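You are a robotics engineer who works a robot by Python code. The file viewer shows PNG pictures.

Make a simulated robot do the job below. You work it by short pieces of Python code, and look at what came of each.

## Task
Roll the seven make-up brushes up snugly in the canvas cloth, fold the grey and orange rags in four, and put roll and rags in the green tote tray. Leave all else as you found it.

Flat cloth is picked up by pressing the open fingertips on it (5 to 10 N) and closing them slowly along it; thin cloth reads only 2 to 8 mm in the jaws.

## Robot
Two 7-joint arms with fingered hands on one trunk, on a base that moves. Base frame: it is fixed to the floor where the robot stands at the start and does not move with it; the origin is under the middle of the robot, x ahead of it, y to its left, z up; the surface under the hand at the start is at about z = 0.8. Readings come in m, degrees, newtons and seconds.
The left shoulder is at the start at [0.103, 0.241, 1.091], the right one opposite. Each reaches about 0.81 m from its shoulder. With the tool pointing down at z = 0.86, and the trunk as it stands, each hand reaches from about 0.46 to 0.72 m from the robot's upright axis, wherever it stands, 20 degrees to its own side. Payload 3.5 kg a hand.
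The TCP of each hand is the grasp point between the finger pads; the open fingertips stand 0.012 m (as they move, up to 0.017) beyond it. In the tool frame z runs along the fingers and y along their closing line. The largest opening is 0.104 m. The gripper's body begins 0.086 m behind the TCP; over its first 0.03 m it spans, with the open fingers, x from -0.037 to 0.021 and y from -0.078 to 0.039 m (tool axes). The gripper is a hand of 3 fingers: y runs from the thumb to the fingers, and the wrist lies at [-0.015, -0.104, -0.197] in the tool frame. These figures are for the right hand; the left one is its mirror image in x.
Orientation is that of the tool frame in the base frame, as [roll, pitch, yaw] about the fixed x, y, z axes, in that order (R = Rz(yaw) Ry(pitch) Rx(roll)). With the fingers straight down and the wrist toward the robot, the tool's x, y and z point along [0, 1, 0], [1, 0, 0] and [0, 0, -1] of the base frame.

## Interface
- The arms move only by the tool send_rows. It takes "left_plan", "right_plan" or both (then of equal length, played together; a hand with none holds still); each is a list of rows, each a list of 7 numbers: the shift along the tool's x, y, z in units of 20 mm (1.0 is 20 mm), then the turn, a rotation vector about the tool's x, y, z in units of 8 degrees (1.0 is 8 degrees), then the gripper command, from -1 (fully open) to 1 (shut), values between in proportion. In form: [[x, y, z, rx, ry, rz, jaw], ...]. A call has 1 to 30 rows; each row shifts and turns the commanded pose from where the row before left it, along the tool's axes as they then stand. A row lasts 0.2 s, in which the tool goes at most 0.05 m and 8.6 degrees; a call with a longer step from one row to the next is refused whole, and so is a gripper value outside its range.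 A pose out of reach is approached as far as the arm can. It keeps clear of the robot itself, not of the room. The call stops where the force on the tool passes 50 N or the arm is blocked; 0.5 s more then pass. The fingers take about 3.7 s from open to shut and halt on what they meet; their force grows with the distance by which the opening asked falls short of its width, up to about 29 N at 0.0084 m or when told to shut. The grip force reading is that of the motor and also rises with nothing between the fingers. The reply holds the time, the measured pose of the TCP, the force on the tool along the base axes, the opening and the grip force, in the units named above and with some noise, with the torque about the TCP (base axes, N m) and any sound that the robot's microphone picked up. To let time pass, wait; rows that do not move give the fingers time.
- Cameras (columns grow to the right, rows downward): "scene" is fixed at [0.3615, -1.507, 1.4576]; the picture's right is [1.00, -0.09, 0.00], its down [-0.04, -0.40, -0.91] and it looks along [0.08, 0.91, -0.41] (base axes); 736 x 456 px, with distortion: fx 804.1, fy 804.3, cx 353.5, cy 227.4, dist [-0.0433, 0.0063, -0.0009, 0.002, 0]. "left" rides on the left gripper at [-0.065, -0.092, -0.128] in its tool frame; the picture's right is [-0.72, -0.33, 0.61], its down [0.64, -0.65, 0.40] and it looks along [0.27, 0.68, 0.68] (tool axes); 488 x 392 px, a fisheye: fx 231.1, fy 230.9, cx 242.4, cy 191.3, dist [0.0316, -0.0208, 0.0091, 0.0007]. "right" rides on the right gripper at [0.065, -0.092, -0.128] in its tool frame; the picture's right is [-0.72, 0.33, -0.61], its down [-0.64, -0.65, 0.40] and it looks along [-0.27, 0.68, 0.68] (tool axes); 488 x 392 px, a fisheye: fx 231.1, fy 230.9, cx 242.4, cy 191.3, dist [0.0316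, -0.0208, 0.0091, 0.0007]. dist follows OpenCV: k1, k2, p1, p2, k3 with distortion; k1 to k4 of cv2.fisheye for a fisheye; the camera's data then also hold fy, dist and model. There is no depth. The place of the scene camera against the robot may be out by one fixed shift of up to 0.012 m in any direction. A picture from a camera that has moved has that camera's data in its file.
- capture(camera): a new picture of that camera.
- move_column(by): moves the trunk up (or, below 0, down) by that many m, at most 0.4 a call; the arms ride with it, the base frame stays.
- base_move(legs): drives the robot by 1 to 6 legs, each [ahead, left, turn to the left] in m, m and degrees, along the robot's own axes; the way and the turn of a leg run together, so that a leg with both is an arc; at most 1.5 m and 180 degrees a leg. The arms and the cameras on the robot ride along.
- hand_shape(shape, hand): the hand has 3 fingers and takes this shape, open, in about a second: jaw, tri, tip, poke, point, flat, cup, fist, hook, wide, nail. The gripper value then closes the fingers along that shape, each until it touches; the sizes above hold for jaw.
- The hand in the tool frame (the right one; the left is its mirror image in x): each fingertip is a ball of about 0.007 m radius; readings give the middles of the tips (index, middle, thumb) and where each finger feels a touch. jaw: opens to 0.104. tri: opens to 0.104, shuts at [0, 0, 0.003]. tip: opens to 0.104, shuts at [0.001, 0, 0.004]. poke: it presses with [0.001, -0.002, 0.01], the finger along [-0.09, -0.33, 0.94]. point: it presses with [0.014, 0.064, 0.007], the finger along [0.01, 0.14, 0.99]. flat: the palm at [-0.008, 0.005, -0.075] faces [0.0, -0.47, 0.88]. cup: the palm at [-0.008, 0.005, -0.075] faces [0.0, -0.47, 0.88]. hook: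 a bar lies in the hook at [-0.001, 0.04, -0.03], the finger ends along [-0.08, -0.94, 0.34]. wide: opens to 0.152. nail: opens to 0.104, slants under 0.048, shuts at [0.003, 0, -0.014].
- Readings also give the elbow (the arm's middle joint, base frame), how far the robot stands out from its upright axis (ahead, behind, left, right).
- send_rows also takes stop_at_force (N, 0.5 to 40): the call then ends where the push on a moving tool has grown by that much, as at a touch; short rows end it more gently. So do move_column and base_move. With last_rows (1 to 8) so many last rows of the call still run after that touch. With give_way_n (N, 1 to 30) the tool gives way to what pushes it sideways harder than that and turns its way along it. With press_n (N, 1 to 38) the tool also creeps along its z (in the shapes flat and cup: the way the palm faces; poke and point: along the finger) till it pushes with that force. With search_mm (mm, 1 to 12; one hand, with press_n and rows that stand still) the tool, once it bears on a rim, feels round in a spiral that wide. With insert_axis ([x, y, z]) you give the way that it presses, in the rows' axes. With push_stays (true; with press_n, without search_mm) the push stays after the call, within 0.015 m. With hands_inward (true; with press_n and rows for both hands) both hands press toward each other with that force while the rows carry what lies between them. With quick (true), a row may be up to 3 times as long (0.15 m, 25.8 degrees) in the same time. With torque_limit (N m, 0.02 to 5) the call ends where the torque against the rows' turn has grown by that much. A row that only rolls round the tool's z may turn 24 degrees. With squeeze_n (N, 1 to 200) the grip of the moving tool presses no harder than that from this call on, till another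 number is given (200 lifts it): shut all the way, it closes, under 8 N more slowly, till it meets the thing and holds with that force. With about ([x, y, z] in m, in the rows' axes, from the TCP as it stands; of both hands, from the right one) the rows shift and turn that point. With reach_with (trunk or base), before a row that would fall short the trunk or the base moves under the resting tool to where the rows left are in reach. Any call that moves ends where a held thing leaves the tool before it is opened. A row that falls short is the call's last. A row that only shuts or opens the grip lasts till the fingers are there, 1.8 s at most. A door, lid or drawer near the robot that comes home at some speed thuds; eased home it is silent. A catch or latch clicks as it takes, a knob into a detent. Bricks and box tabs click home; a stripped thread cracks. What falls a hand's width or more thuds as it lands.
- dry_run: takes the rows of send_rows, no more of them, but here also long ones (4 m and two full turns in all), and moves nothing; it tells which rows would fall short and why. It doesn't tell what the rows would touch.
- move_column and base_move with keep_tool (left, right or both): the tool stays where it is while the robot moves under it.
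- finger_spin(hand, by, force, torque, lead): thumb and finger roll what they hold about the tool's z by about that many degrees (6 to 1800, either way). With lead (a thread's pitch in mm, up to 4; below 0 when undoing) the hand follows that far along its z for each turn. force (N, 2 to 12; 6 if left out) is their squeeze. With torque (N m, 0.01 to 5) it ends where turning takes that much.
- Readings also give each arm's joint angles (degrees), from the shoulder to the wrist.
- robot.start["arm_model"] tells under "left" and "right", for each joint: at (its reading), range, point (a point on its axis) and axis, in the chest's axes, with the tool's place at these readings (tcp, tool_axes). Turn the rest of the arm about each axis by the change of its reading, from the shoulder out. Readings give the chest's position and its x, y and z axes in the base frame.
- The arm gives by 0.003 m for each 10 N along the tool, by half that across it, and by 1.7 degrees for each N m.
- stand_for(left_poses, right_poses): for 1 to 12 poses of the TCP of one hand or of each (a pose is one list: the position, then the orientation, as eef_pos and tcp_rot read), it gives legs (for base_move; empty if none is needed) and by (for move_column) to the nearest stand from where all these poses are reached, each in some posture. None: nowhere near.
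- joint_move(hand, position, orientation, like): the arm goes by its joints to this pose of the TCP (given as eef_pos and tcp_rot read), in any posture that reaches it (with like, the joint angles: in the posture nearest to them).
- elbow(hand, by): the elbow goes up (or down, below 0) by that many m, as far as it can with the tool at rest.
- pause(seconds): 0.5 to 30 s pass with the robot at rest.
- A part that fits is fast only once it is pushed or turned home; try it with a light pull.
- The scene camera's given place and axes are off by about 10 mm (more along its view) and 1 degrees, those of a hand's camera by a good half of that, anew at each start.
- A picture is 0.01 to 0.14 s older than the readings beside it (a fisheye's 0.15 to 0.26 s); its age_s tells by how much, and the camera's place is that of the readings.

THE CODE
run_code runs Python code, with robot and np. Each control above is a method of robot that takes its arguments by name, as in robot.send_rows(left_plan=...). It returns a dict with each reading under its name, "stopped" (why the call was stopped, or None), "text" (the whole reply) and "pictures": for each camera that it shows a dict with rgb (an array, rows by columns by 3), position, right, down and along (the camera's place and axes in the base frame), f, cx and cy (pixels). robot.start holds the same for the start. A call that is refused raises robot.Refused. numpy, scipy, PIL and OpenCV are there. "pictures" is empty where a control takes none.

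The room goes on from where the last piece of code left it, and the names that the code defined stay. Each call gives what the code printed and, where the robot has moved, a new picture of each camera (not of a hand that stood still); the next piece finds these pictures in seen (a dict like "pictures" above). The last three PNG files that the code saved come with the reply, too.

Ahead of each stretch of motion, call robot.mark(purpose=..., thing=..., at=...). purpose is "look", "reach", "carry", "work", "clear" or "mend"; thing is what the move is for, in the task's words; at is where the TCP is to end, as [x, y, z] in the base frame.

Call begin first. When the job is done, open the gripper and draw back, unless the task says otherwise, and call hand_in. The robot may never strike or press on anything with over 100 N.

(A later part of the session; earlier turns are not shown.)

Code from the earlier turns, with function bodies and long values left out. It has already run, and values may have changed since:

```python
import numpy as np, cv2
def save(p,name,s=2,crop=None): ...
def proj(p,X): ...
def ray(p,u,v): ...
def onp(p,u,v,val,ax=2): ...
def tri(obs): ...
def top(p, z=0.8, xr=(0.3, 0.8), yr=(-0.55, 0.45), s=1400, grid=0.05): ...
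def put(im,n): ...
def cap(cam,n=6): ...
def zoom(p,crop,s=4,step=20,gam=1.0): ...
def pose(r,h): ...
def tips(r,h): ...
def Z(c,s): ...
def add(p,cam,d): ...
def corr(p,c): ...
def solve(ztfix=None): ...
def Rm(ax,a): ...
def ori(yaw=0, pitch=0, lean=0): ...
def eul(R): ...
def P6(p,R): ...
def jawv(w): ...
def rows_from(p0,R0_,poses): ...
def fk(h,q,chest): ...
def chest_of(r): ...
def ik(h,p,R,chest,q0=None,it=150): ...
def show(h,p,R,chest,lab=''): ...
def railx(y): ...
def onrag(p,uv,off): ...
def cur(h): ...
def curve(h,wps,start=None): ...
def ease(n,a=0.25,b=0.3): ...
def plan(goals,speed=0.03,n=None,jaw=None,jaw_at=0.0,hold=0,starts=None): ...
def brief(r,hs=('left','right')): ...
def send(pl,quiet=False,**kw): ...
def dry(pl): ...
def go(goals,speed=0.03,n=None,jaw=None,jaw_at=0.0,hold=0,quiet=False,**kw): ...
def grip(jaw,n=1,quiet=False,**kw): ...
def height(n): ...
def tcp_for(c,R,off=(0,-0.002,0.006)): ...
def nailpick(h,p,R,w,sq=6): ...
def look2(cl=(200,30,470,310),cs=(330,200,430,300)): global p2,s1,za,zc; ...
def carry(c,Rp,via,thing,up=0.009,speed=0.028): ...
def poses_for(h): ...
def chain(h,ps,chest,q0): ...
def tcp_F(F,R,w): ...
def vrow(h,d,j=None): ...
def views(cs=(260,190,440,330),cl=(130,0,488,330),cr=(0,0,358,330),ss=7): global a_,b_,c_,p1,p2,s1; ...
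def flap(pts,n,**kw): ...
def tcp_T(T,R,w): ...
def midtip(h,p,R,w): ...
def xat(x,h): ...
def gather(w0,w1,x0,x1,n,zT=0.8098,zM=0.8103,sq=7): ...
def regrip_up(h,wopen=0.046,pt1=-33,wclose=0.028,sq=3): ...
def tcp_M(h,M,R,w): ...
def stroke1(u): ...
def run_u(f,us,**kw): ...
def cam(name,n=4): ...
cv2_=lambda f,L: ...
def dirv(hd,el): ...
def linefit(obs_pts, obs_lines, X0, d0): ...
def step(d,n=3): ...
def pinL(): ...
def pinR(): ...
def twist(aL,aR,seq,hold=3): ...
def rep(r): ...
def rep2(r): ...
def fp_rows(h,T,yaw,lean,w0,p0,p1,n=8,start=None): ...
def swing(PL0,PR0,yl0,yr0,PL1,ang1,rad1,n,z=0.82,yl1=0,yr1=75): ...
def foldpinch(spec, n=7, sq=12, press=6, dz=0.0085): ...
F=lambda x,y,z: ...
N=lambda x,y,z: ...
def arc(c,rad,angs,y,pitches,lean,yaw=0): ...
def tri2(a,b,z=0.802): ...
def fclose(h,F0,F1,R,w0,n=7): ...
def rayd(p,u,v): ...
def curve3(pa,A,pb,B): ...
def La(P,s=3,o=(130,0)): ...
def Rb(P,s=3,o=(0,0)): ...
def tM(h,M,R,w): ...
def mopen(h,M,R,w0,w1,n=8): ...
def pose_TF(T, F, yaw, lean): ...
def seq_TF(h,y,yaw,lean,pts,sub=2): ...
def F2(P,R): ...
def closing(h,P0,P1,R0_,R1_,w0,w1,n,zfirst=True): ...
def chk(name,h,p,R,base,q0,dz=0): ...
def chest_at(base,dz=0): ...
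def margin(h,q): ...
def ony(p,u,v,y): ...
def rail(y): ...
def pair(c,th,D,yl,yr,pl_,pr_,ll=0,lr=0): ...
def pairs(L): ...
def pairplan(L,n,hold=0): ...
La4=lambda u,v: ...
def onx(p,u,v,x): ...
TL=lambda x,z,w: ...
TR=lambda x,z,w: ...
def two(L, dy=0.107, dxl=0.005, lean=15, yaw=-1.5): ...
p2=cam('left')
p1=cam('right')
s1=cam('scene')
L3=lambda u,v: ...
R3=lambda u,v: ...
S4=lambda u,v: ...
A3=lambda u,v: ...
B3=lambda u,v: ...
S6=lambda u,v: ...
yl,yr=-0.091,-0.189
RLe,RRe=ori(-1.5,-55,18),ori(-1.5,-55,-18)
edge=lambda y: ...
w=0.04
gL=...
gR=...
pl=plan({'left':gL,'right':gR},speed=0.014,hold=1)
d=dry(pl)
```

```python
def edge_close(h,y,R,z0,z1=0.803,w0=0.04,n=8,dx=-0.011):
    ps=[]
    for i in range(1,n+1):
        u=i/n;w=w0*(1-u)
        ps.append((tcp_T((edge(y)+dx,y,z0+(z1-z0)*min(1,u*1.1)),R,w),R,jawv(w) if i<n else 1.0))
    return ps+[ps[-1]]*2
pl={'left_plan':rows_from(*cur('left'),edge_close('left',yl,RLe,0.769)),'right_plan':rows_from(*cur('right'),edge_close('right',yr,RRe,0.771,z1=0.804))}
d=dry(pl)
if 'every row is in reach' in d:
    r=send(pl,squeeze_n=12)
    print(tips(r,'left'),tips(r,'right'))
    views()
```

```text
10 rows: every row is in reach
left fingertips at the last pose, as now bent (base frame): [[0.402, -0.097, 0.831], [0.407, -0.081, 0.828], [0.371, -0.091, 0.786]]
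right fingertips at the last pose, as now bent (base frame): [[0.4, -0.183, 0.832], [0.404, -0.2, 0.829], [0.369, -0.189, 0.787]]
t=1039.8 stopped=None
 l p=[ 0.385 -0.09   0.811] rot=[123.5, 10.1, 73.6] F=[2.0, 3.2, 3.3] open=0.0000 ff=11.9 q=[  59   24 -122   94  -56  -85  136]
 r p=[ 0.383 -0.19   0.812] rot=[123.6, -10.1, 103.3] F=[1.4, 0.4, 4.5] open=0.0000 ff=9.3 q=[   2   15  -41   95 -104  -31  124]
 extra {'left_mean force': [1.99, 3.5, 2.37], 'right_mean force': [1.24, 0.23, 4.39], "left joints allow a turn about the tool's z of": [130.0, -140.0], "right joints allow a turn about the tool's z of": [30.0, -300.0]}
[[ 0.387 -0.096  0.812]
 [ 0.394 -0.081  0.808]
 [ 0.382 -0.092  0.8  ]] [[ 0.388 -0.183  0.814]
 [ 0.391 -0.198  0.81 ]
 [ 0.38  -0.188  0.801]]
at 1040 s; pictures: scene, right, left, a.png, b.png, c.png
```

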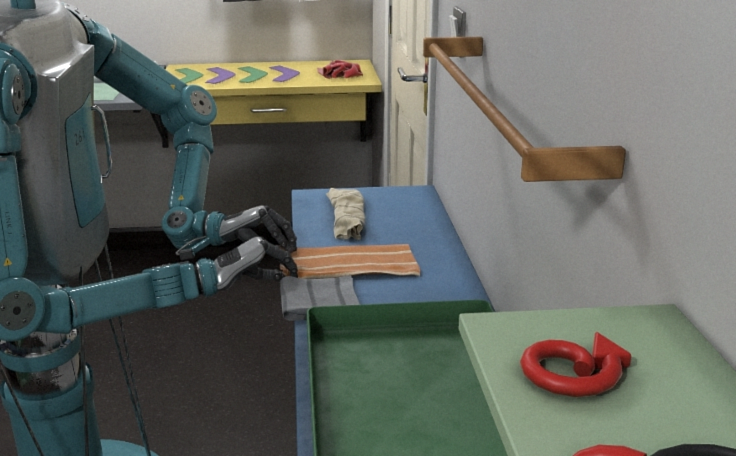

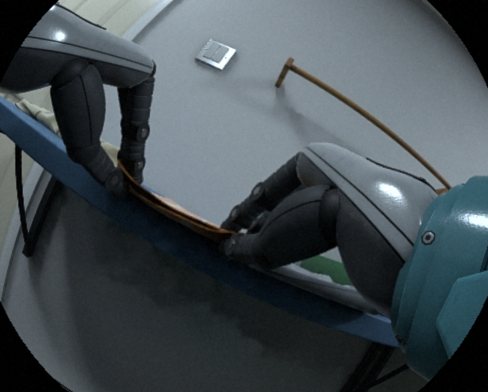

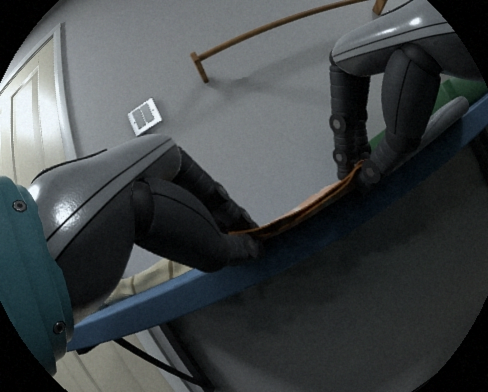

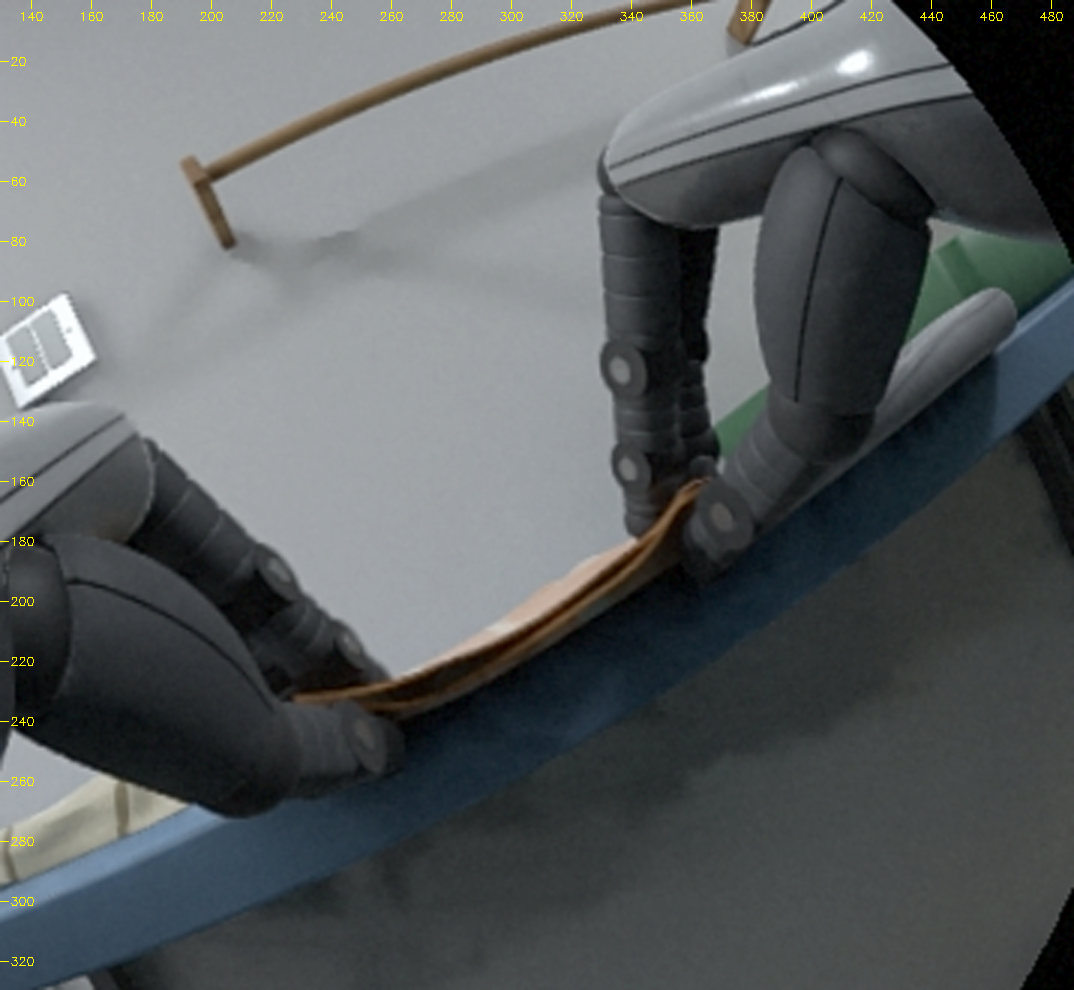

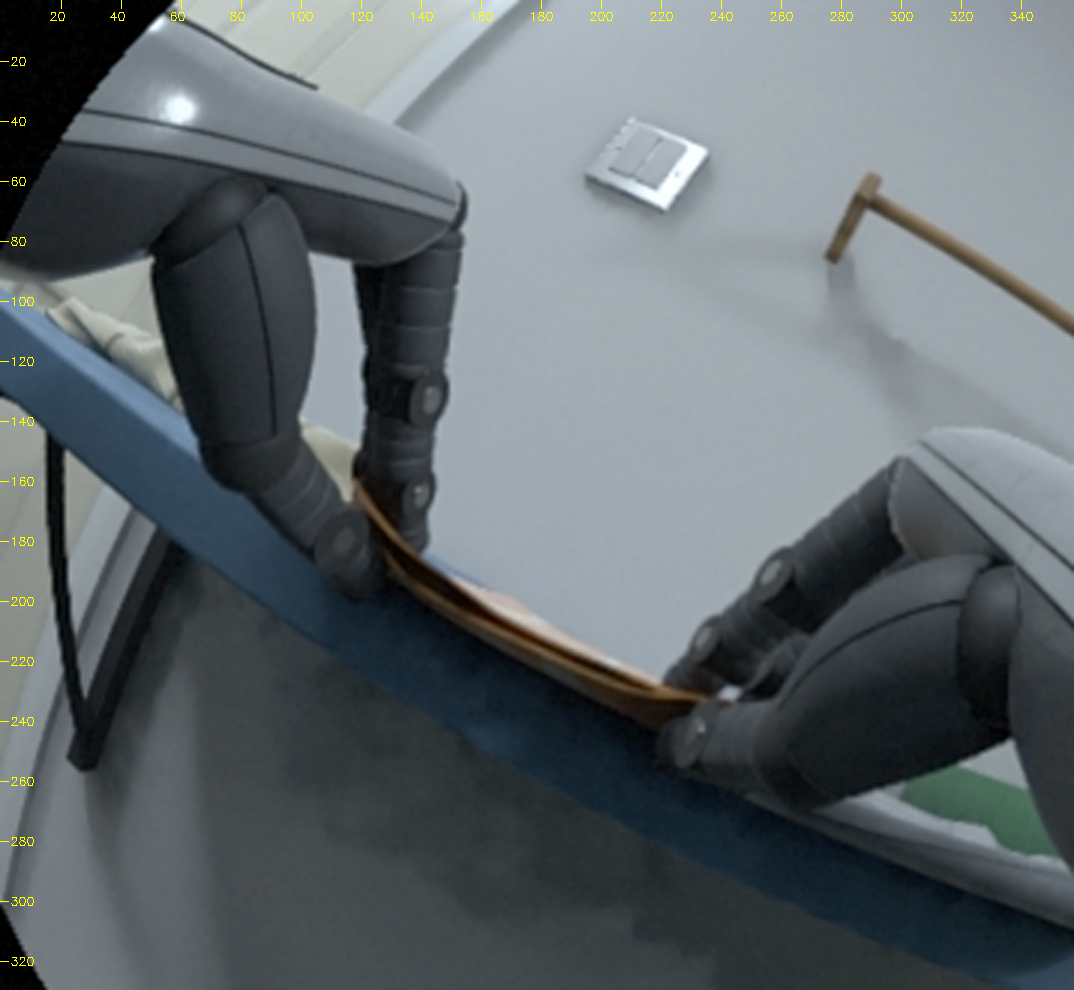

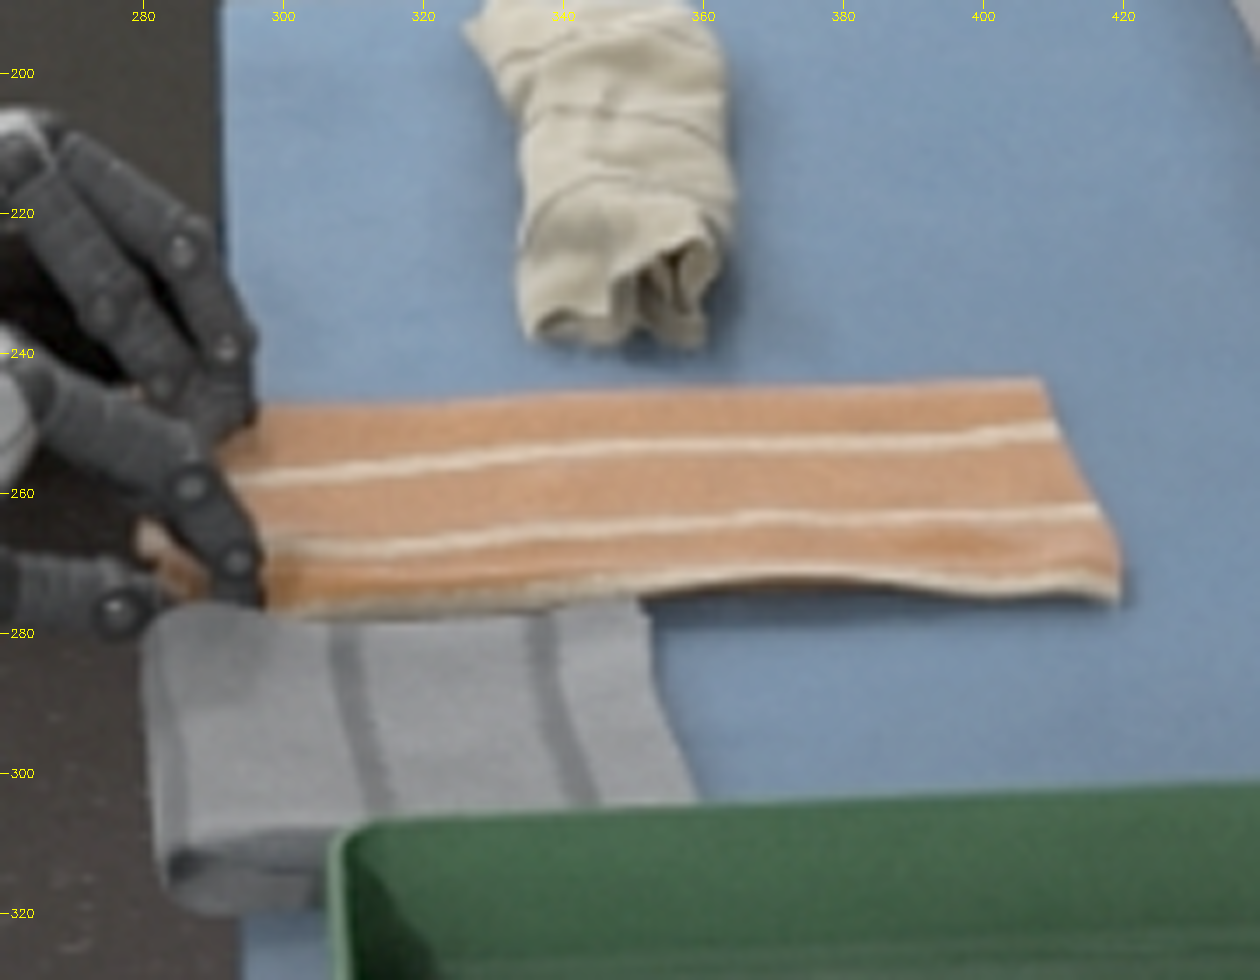

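```python
yc=-0.138
g=two([(0.372,yc,0.84,-44),(0.362,yc,0.90,-28),(0.355,yc,0.976,-13)],dy=0.100,dxl=0.003,lean=18)
pl=plan(g,speed=0.02,hold=1)
d=dry(pl)
if 'every row is in reach' in d:
    robot.mark(purpose='work',thing='orange rag',at=[0.48,-0.088,0.824])
    r=send(pl,squeeze_n=12)
    views(cs=(240,130,440,330),cl=(130,60,488,392),cr=(0,60,358,392),ss=5)
```

```text
14 rows: every row is in reach
left fingertips at the last pose, as now bent (base frame): [[0.36, -0.093, 0.973], [0.361, -0.079, 0.968], [0.347, -0.088, 0.969]]
right fingertips at the last pose, as now bent (base frame): [[0.358, -0.18, 0.974], [0.358, -0.199, 0.968], [0.345, -0.187, 0.97]]
t=1043.5 stopped=None
 l p=[ 0.357 -0.088  0.975] rot=[166.5, 17.6, 84.2] F=[0.3, 1.3, -0.4] open=0.0000 ff=12.3 q=[  92   38 -100  134   24  -76  110]
 r p=[ 0.353 -0.189  0.976] rot=[166.4, -17.9, 92.8] F=[0.5, 0.9, 1.5] open=0.0000 ff=12.2 q=[ 29  13 -36 136   3 -96  49]
 extra {"left joints allow a turn about the tool's z of": [360.0, -80.0], "right joints allow a turn about the tool's z of": [30.0, -260.0]}
at 1044 s; pictures: scene, right, left, a.png, b.png, c.png
```

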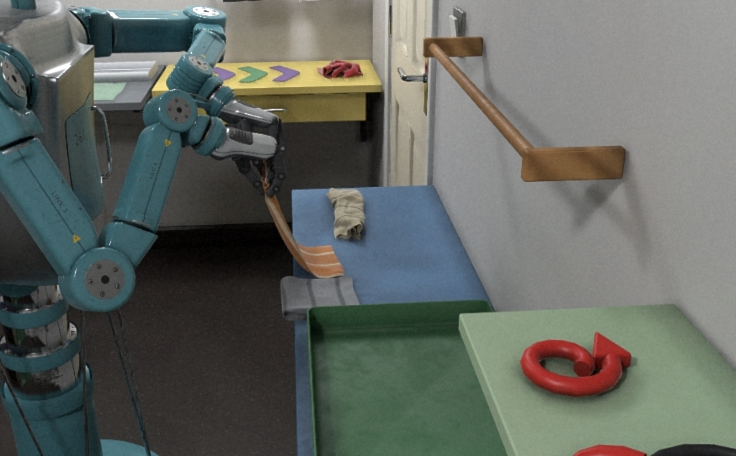

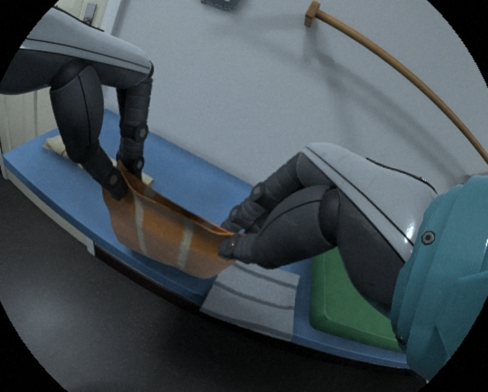

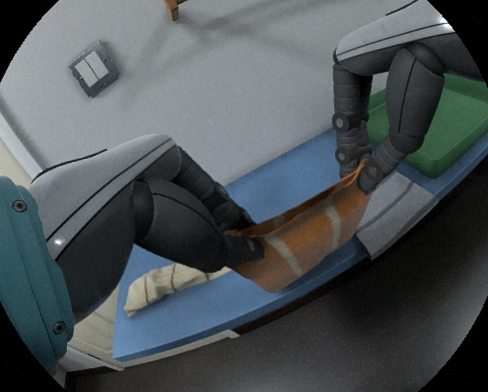

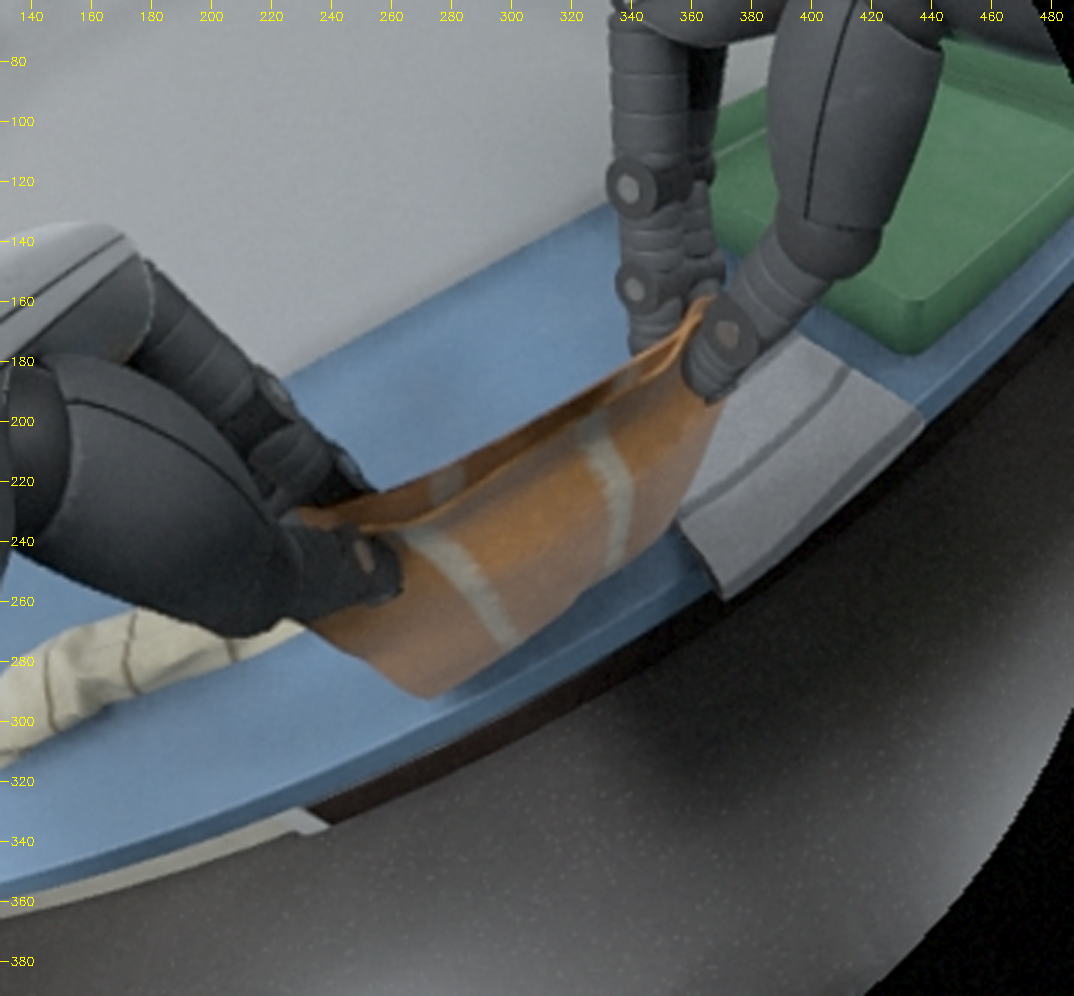

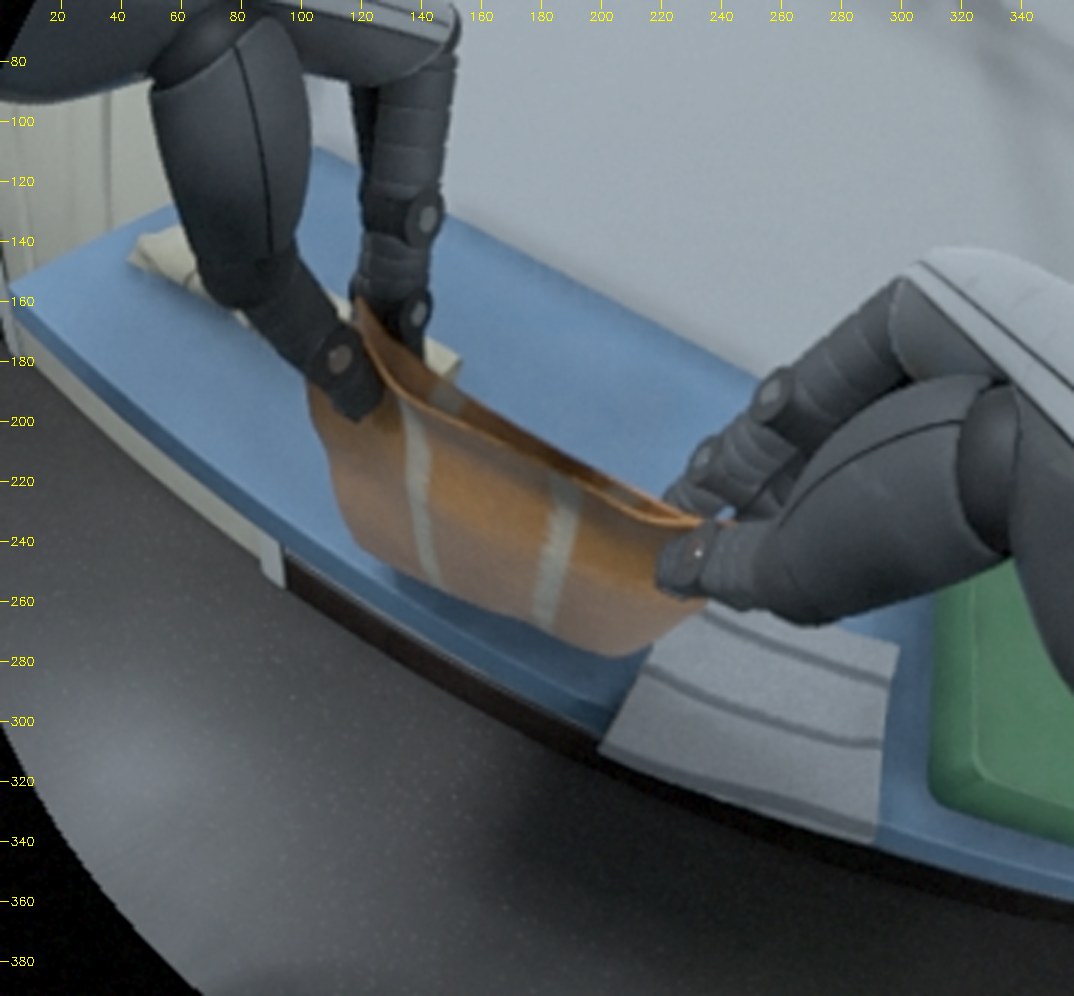

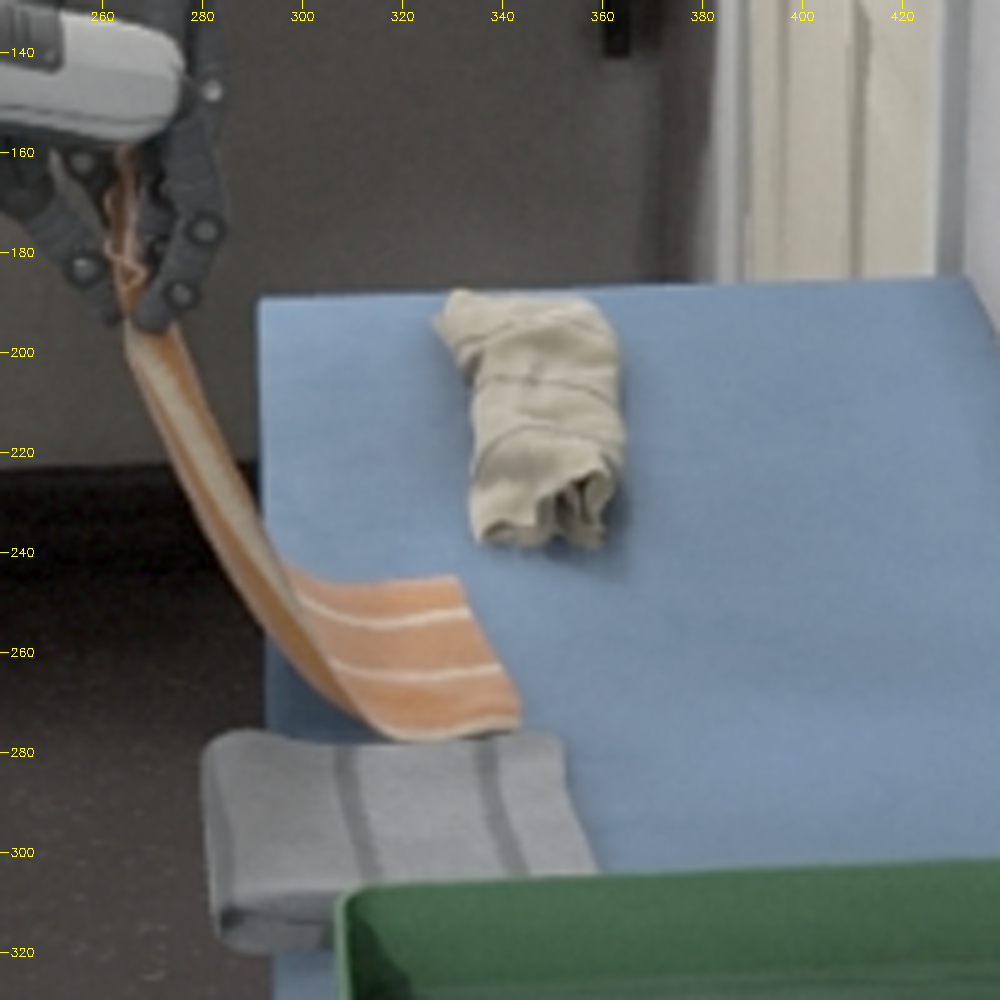

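```python
print(onp(s1,331,244.5,0.805),onp(s1,343.5,274,0.808))
print('grey far', onp(s1,351,276.5,0.812), 'near', onp(s1,280,280,0.81))
```

```text
[ 0.47  -0.068  0.805] [ 0.482 -0.205  0.808]
grey far [ 0.494 -0.225  0.812] near [ 0.367 -0.22   0.81 ]
at 1044 s; pictures: none, as the robot has not moved
```

```python
A=tri([(p1,118,159.5),(p2,229,229)]);B=tri([(p2,366,158.5),(p1,245,233)])
print(A,B)
for h,c in (('left',A),('right',B)):
    c=c[0] if isinstance(c,tuple) else c
    p,R=cur(h);print(h,R.T@(c-p),c-p)
put(zoom(p1,(90,140,170,220),10,gam=0.6),'a.png');put(zoom(p2,(320,140,400,220),10,gam=0.6),'b.png');put(zoom(p2,(200,200,280,280),10,gam=0.6),'c.png')
```

```text
(array([ 0.349, -0.082,  0.994]), [array([ 0.6, -1.1]), array([0.7, 1.2])]) (array([ 0.351, -0.193,  0.986]), [array([ 0., -0.]), array([-0.1, -0. ])])
left [-0.001 -0.003 -0.021] [-0.008  0.005  0.019]
right [-0.    -0.    -0.011] [-0.003 -0.004  0.01 ]
at 1044 s; pictures: a.png, b.png, c.png
```

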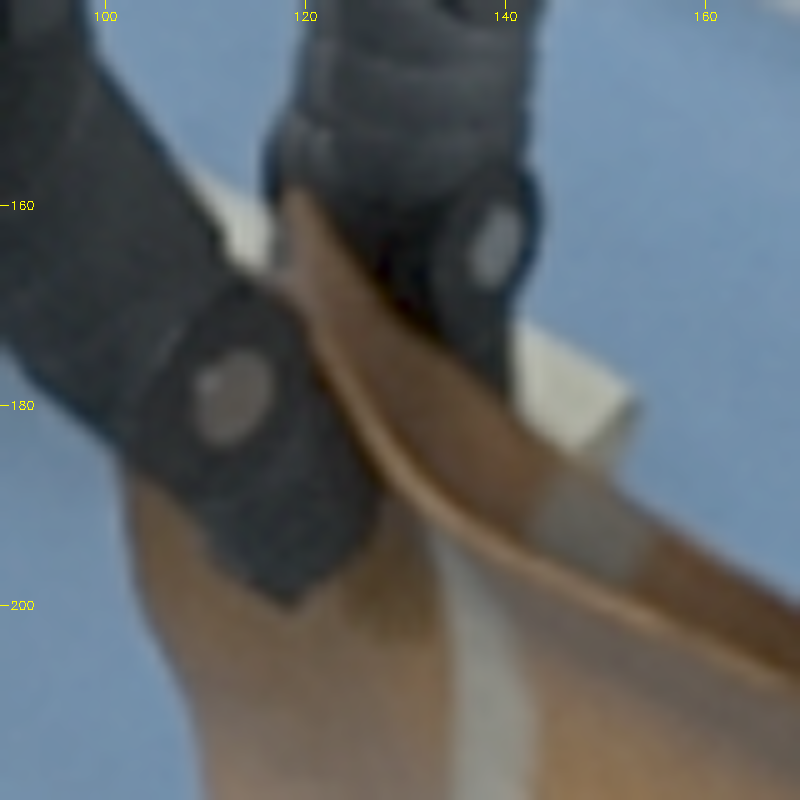

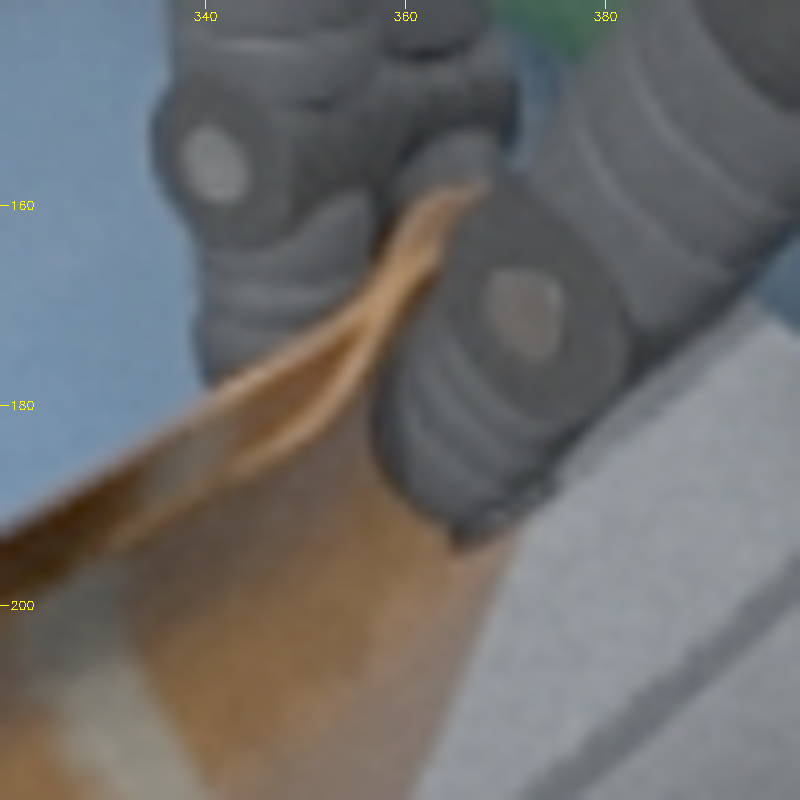

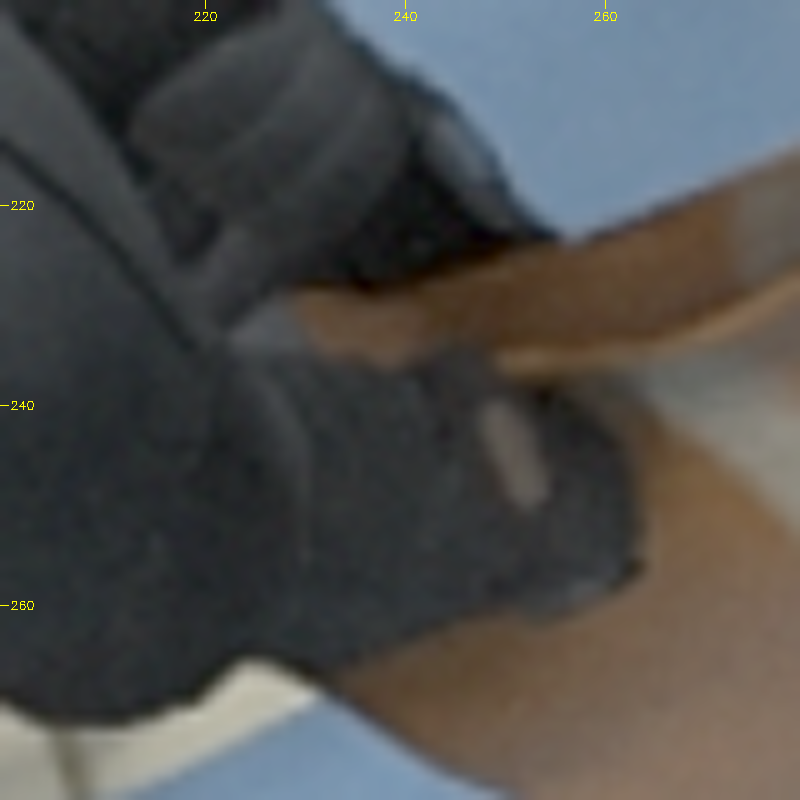

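```python
L_=[(0.366,0.942,-10,0.000),(0.403,0.892,0,-0.005),(0.444,0.848,9,-0.010),(0.462,0.824,12,-0.013)]
g={'left':[],'right':[]}
for x,z,p,dx in L_:
    t=two([(x,-0.139,z,p)],dy=0.099,dxl=dx,lean=18,yaw=0)
    g['left']+=t['left'];g['right']+=t['right']
pl=plan(g,speed=0.018,hold=1)
d=dry(pl)
if 'every row is in reach' in d:
    r=send(pl,squeeze_n=12)
    views(cs=(240,190,400,330),cl=(130,60,488,392),cr=(0,60,358,392),ss=7)
```

```text
15 rows: every row is in reach
left fingertips at the last pose, as now bent (base frame): [[0.457, -0.095, 0.821], [0.456, -0.081, 0.815], [0.443, -0.09, 0.822]]
right fingertips at the last pose, as now bent (base frame): [[0.472, -0.18, 0.822], [0.469, -0.198, 0.815], [0.458, -0.187, 0.823]]
t=1047.3 stopped=None
 l p=[ 0.455 -0.09   0.824] rot=[-167.4, 17.8, 93.6] F=[-0.3, 1.0, -1.0] open=0.0000 ff=11.5 q=[  84   24 -103   84   58  -46   82]
 r p=[ 0.469 -0.189  0.824] rot=[-167.5, -17.5, 86.2] F=[1.2, 0.8, 1.1] open=0.0000 ff=11.6 q=[ 47  12 -41  80  29 -74  45]
 extra {"left joints allow a turn about the tool's z of": [20.0, -80.0], "right joints allow a turn about the tool's z of": [80.0, -80.0]}
at 1048 s; pictures: scene, right, left, a.png, b.png, c.png
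```

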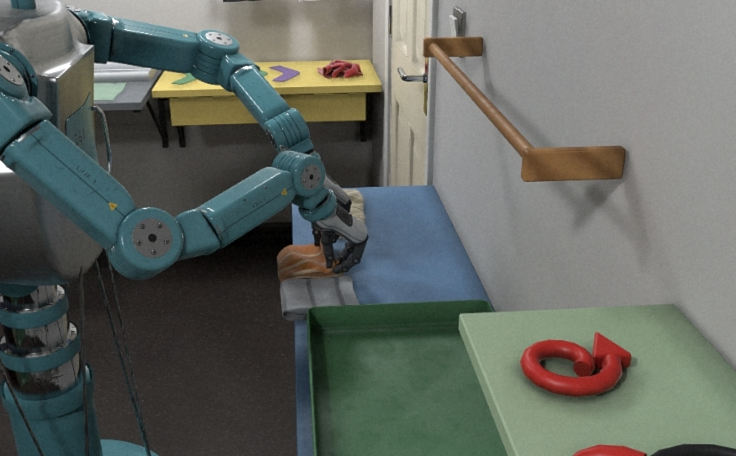

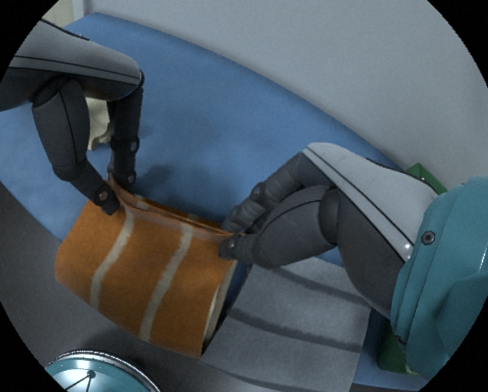

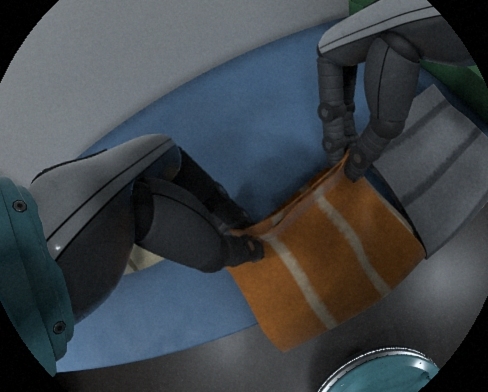

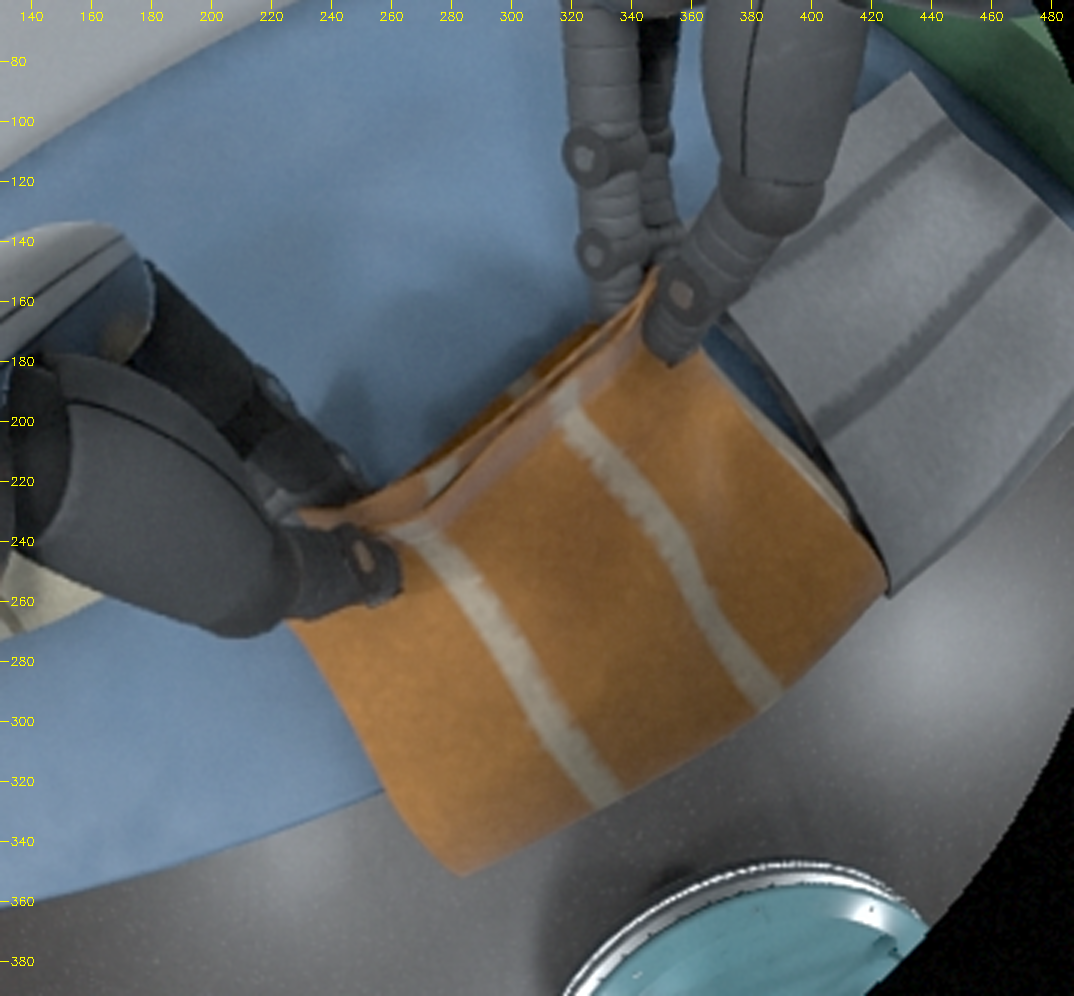

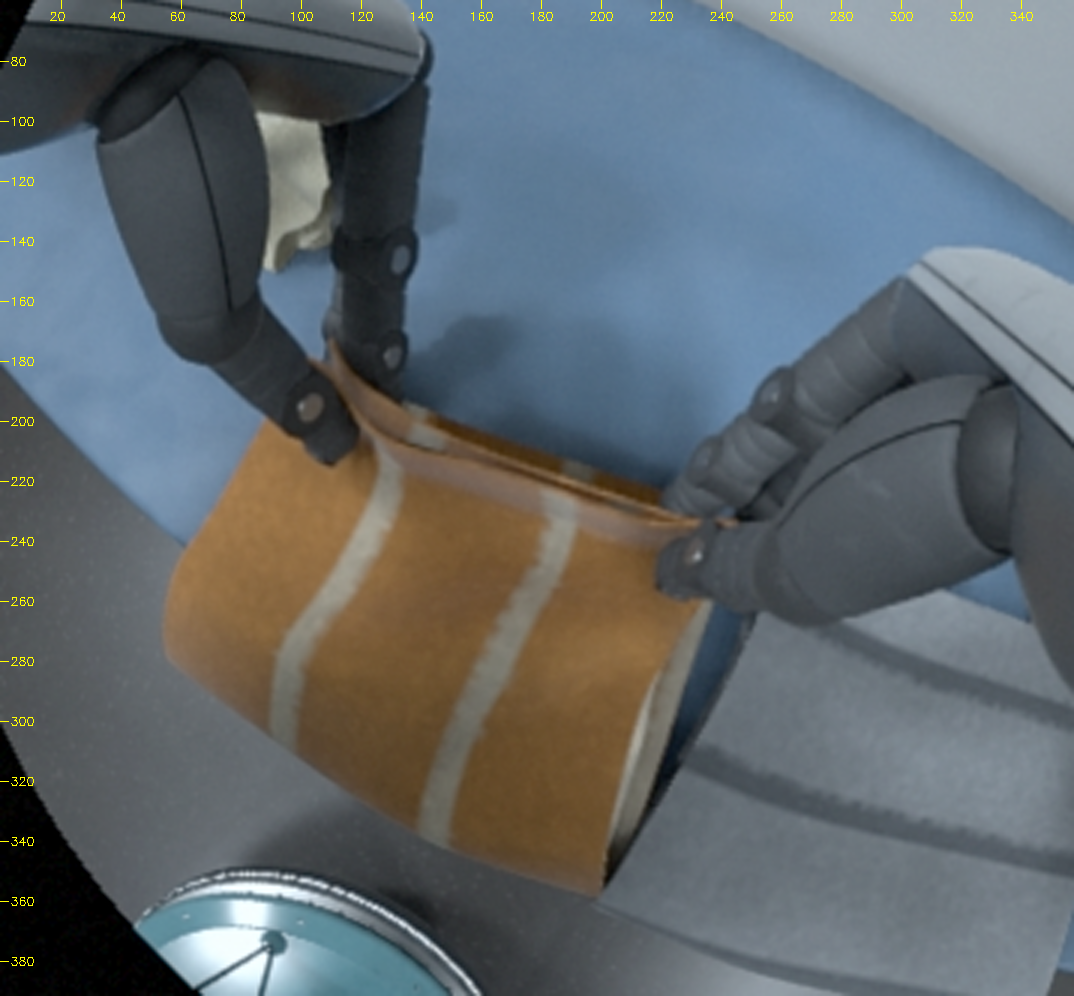

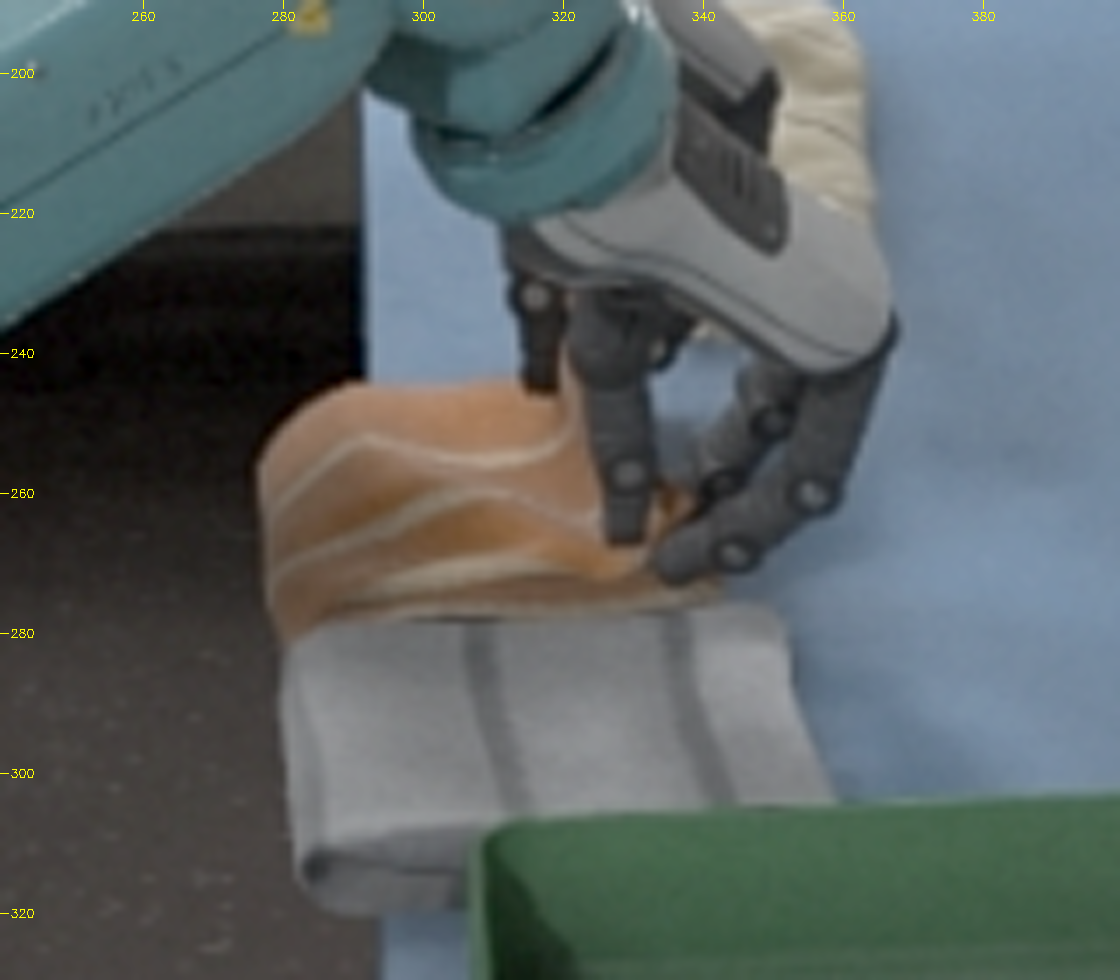

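```python
pl={}
for h in ('left','right'):
    p,R=cur(h);ps=[]
    for i in range(1,7):
        ps.append((p+np.array([0.006*i/6,0,0.002*i/6]),R,jawv(0.03*i/6+0.002)))
    q=ps[-1][0]
    for u in ease(5):
        ps.append((q+np.array([0.004*u,0,0.05*u]),R,jawv(0.04)))
    pl[h+'_plan']=rows_from(p,R,ps)
d=dry(pl)
if 'every row is in reach' in d:
    robot.mark(purpose='clear',thing='orange rag',at=[0.465,-0.09,0.876])
    r=send(pl,squeeze_n=12)
    views(cs=(240,190,400,330),cl=(130,60,488,392),cr=(0,60,358,392),ss=7)
```

```text
11 rows: every row is in reach
left fingertips at the last pose, as now bent (base frame): [[0.467, -0.095, 0.873], [0.466, -0.081, 0.867], [0.454, -0.09, 0.874]]
right fingertips at the last pose, as now bent (base frame): [[0.483, -0.18, 0.874], [0.479, -0.197, 0.868], [0.468, -0.187, 0.874]]
t=1050.8 stopped=None
 l p=[ 0.465 -0.09   0.876] rot=[-167.4, 17.8, 93.7] F=[-0.4, 0.8, -1.5] open=0.0370 ff=0.1 q=[  90   25 -102   86   64  -50   79]
 r p=[ 0.479 -0.189  0.876] rot=[-167.5, -17.5, 86.2] F=[0.4, 0.3, 0.9] open=0.0403 ff=0.1 q=[ 52  12 -39  83  31 -82  46]
 extra {"left joints allow a turn about the tool's z of": [30.0, -80.0], "right joints allow a turn about the tool's z of": [80.0, -80.0]}
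at 1051 s; pictures: scene, right, left, a.png, b.png, c.png
```

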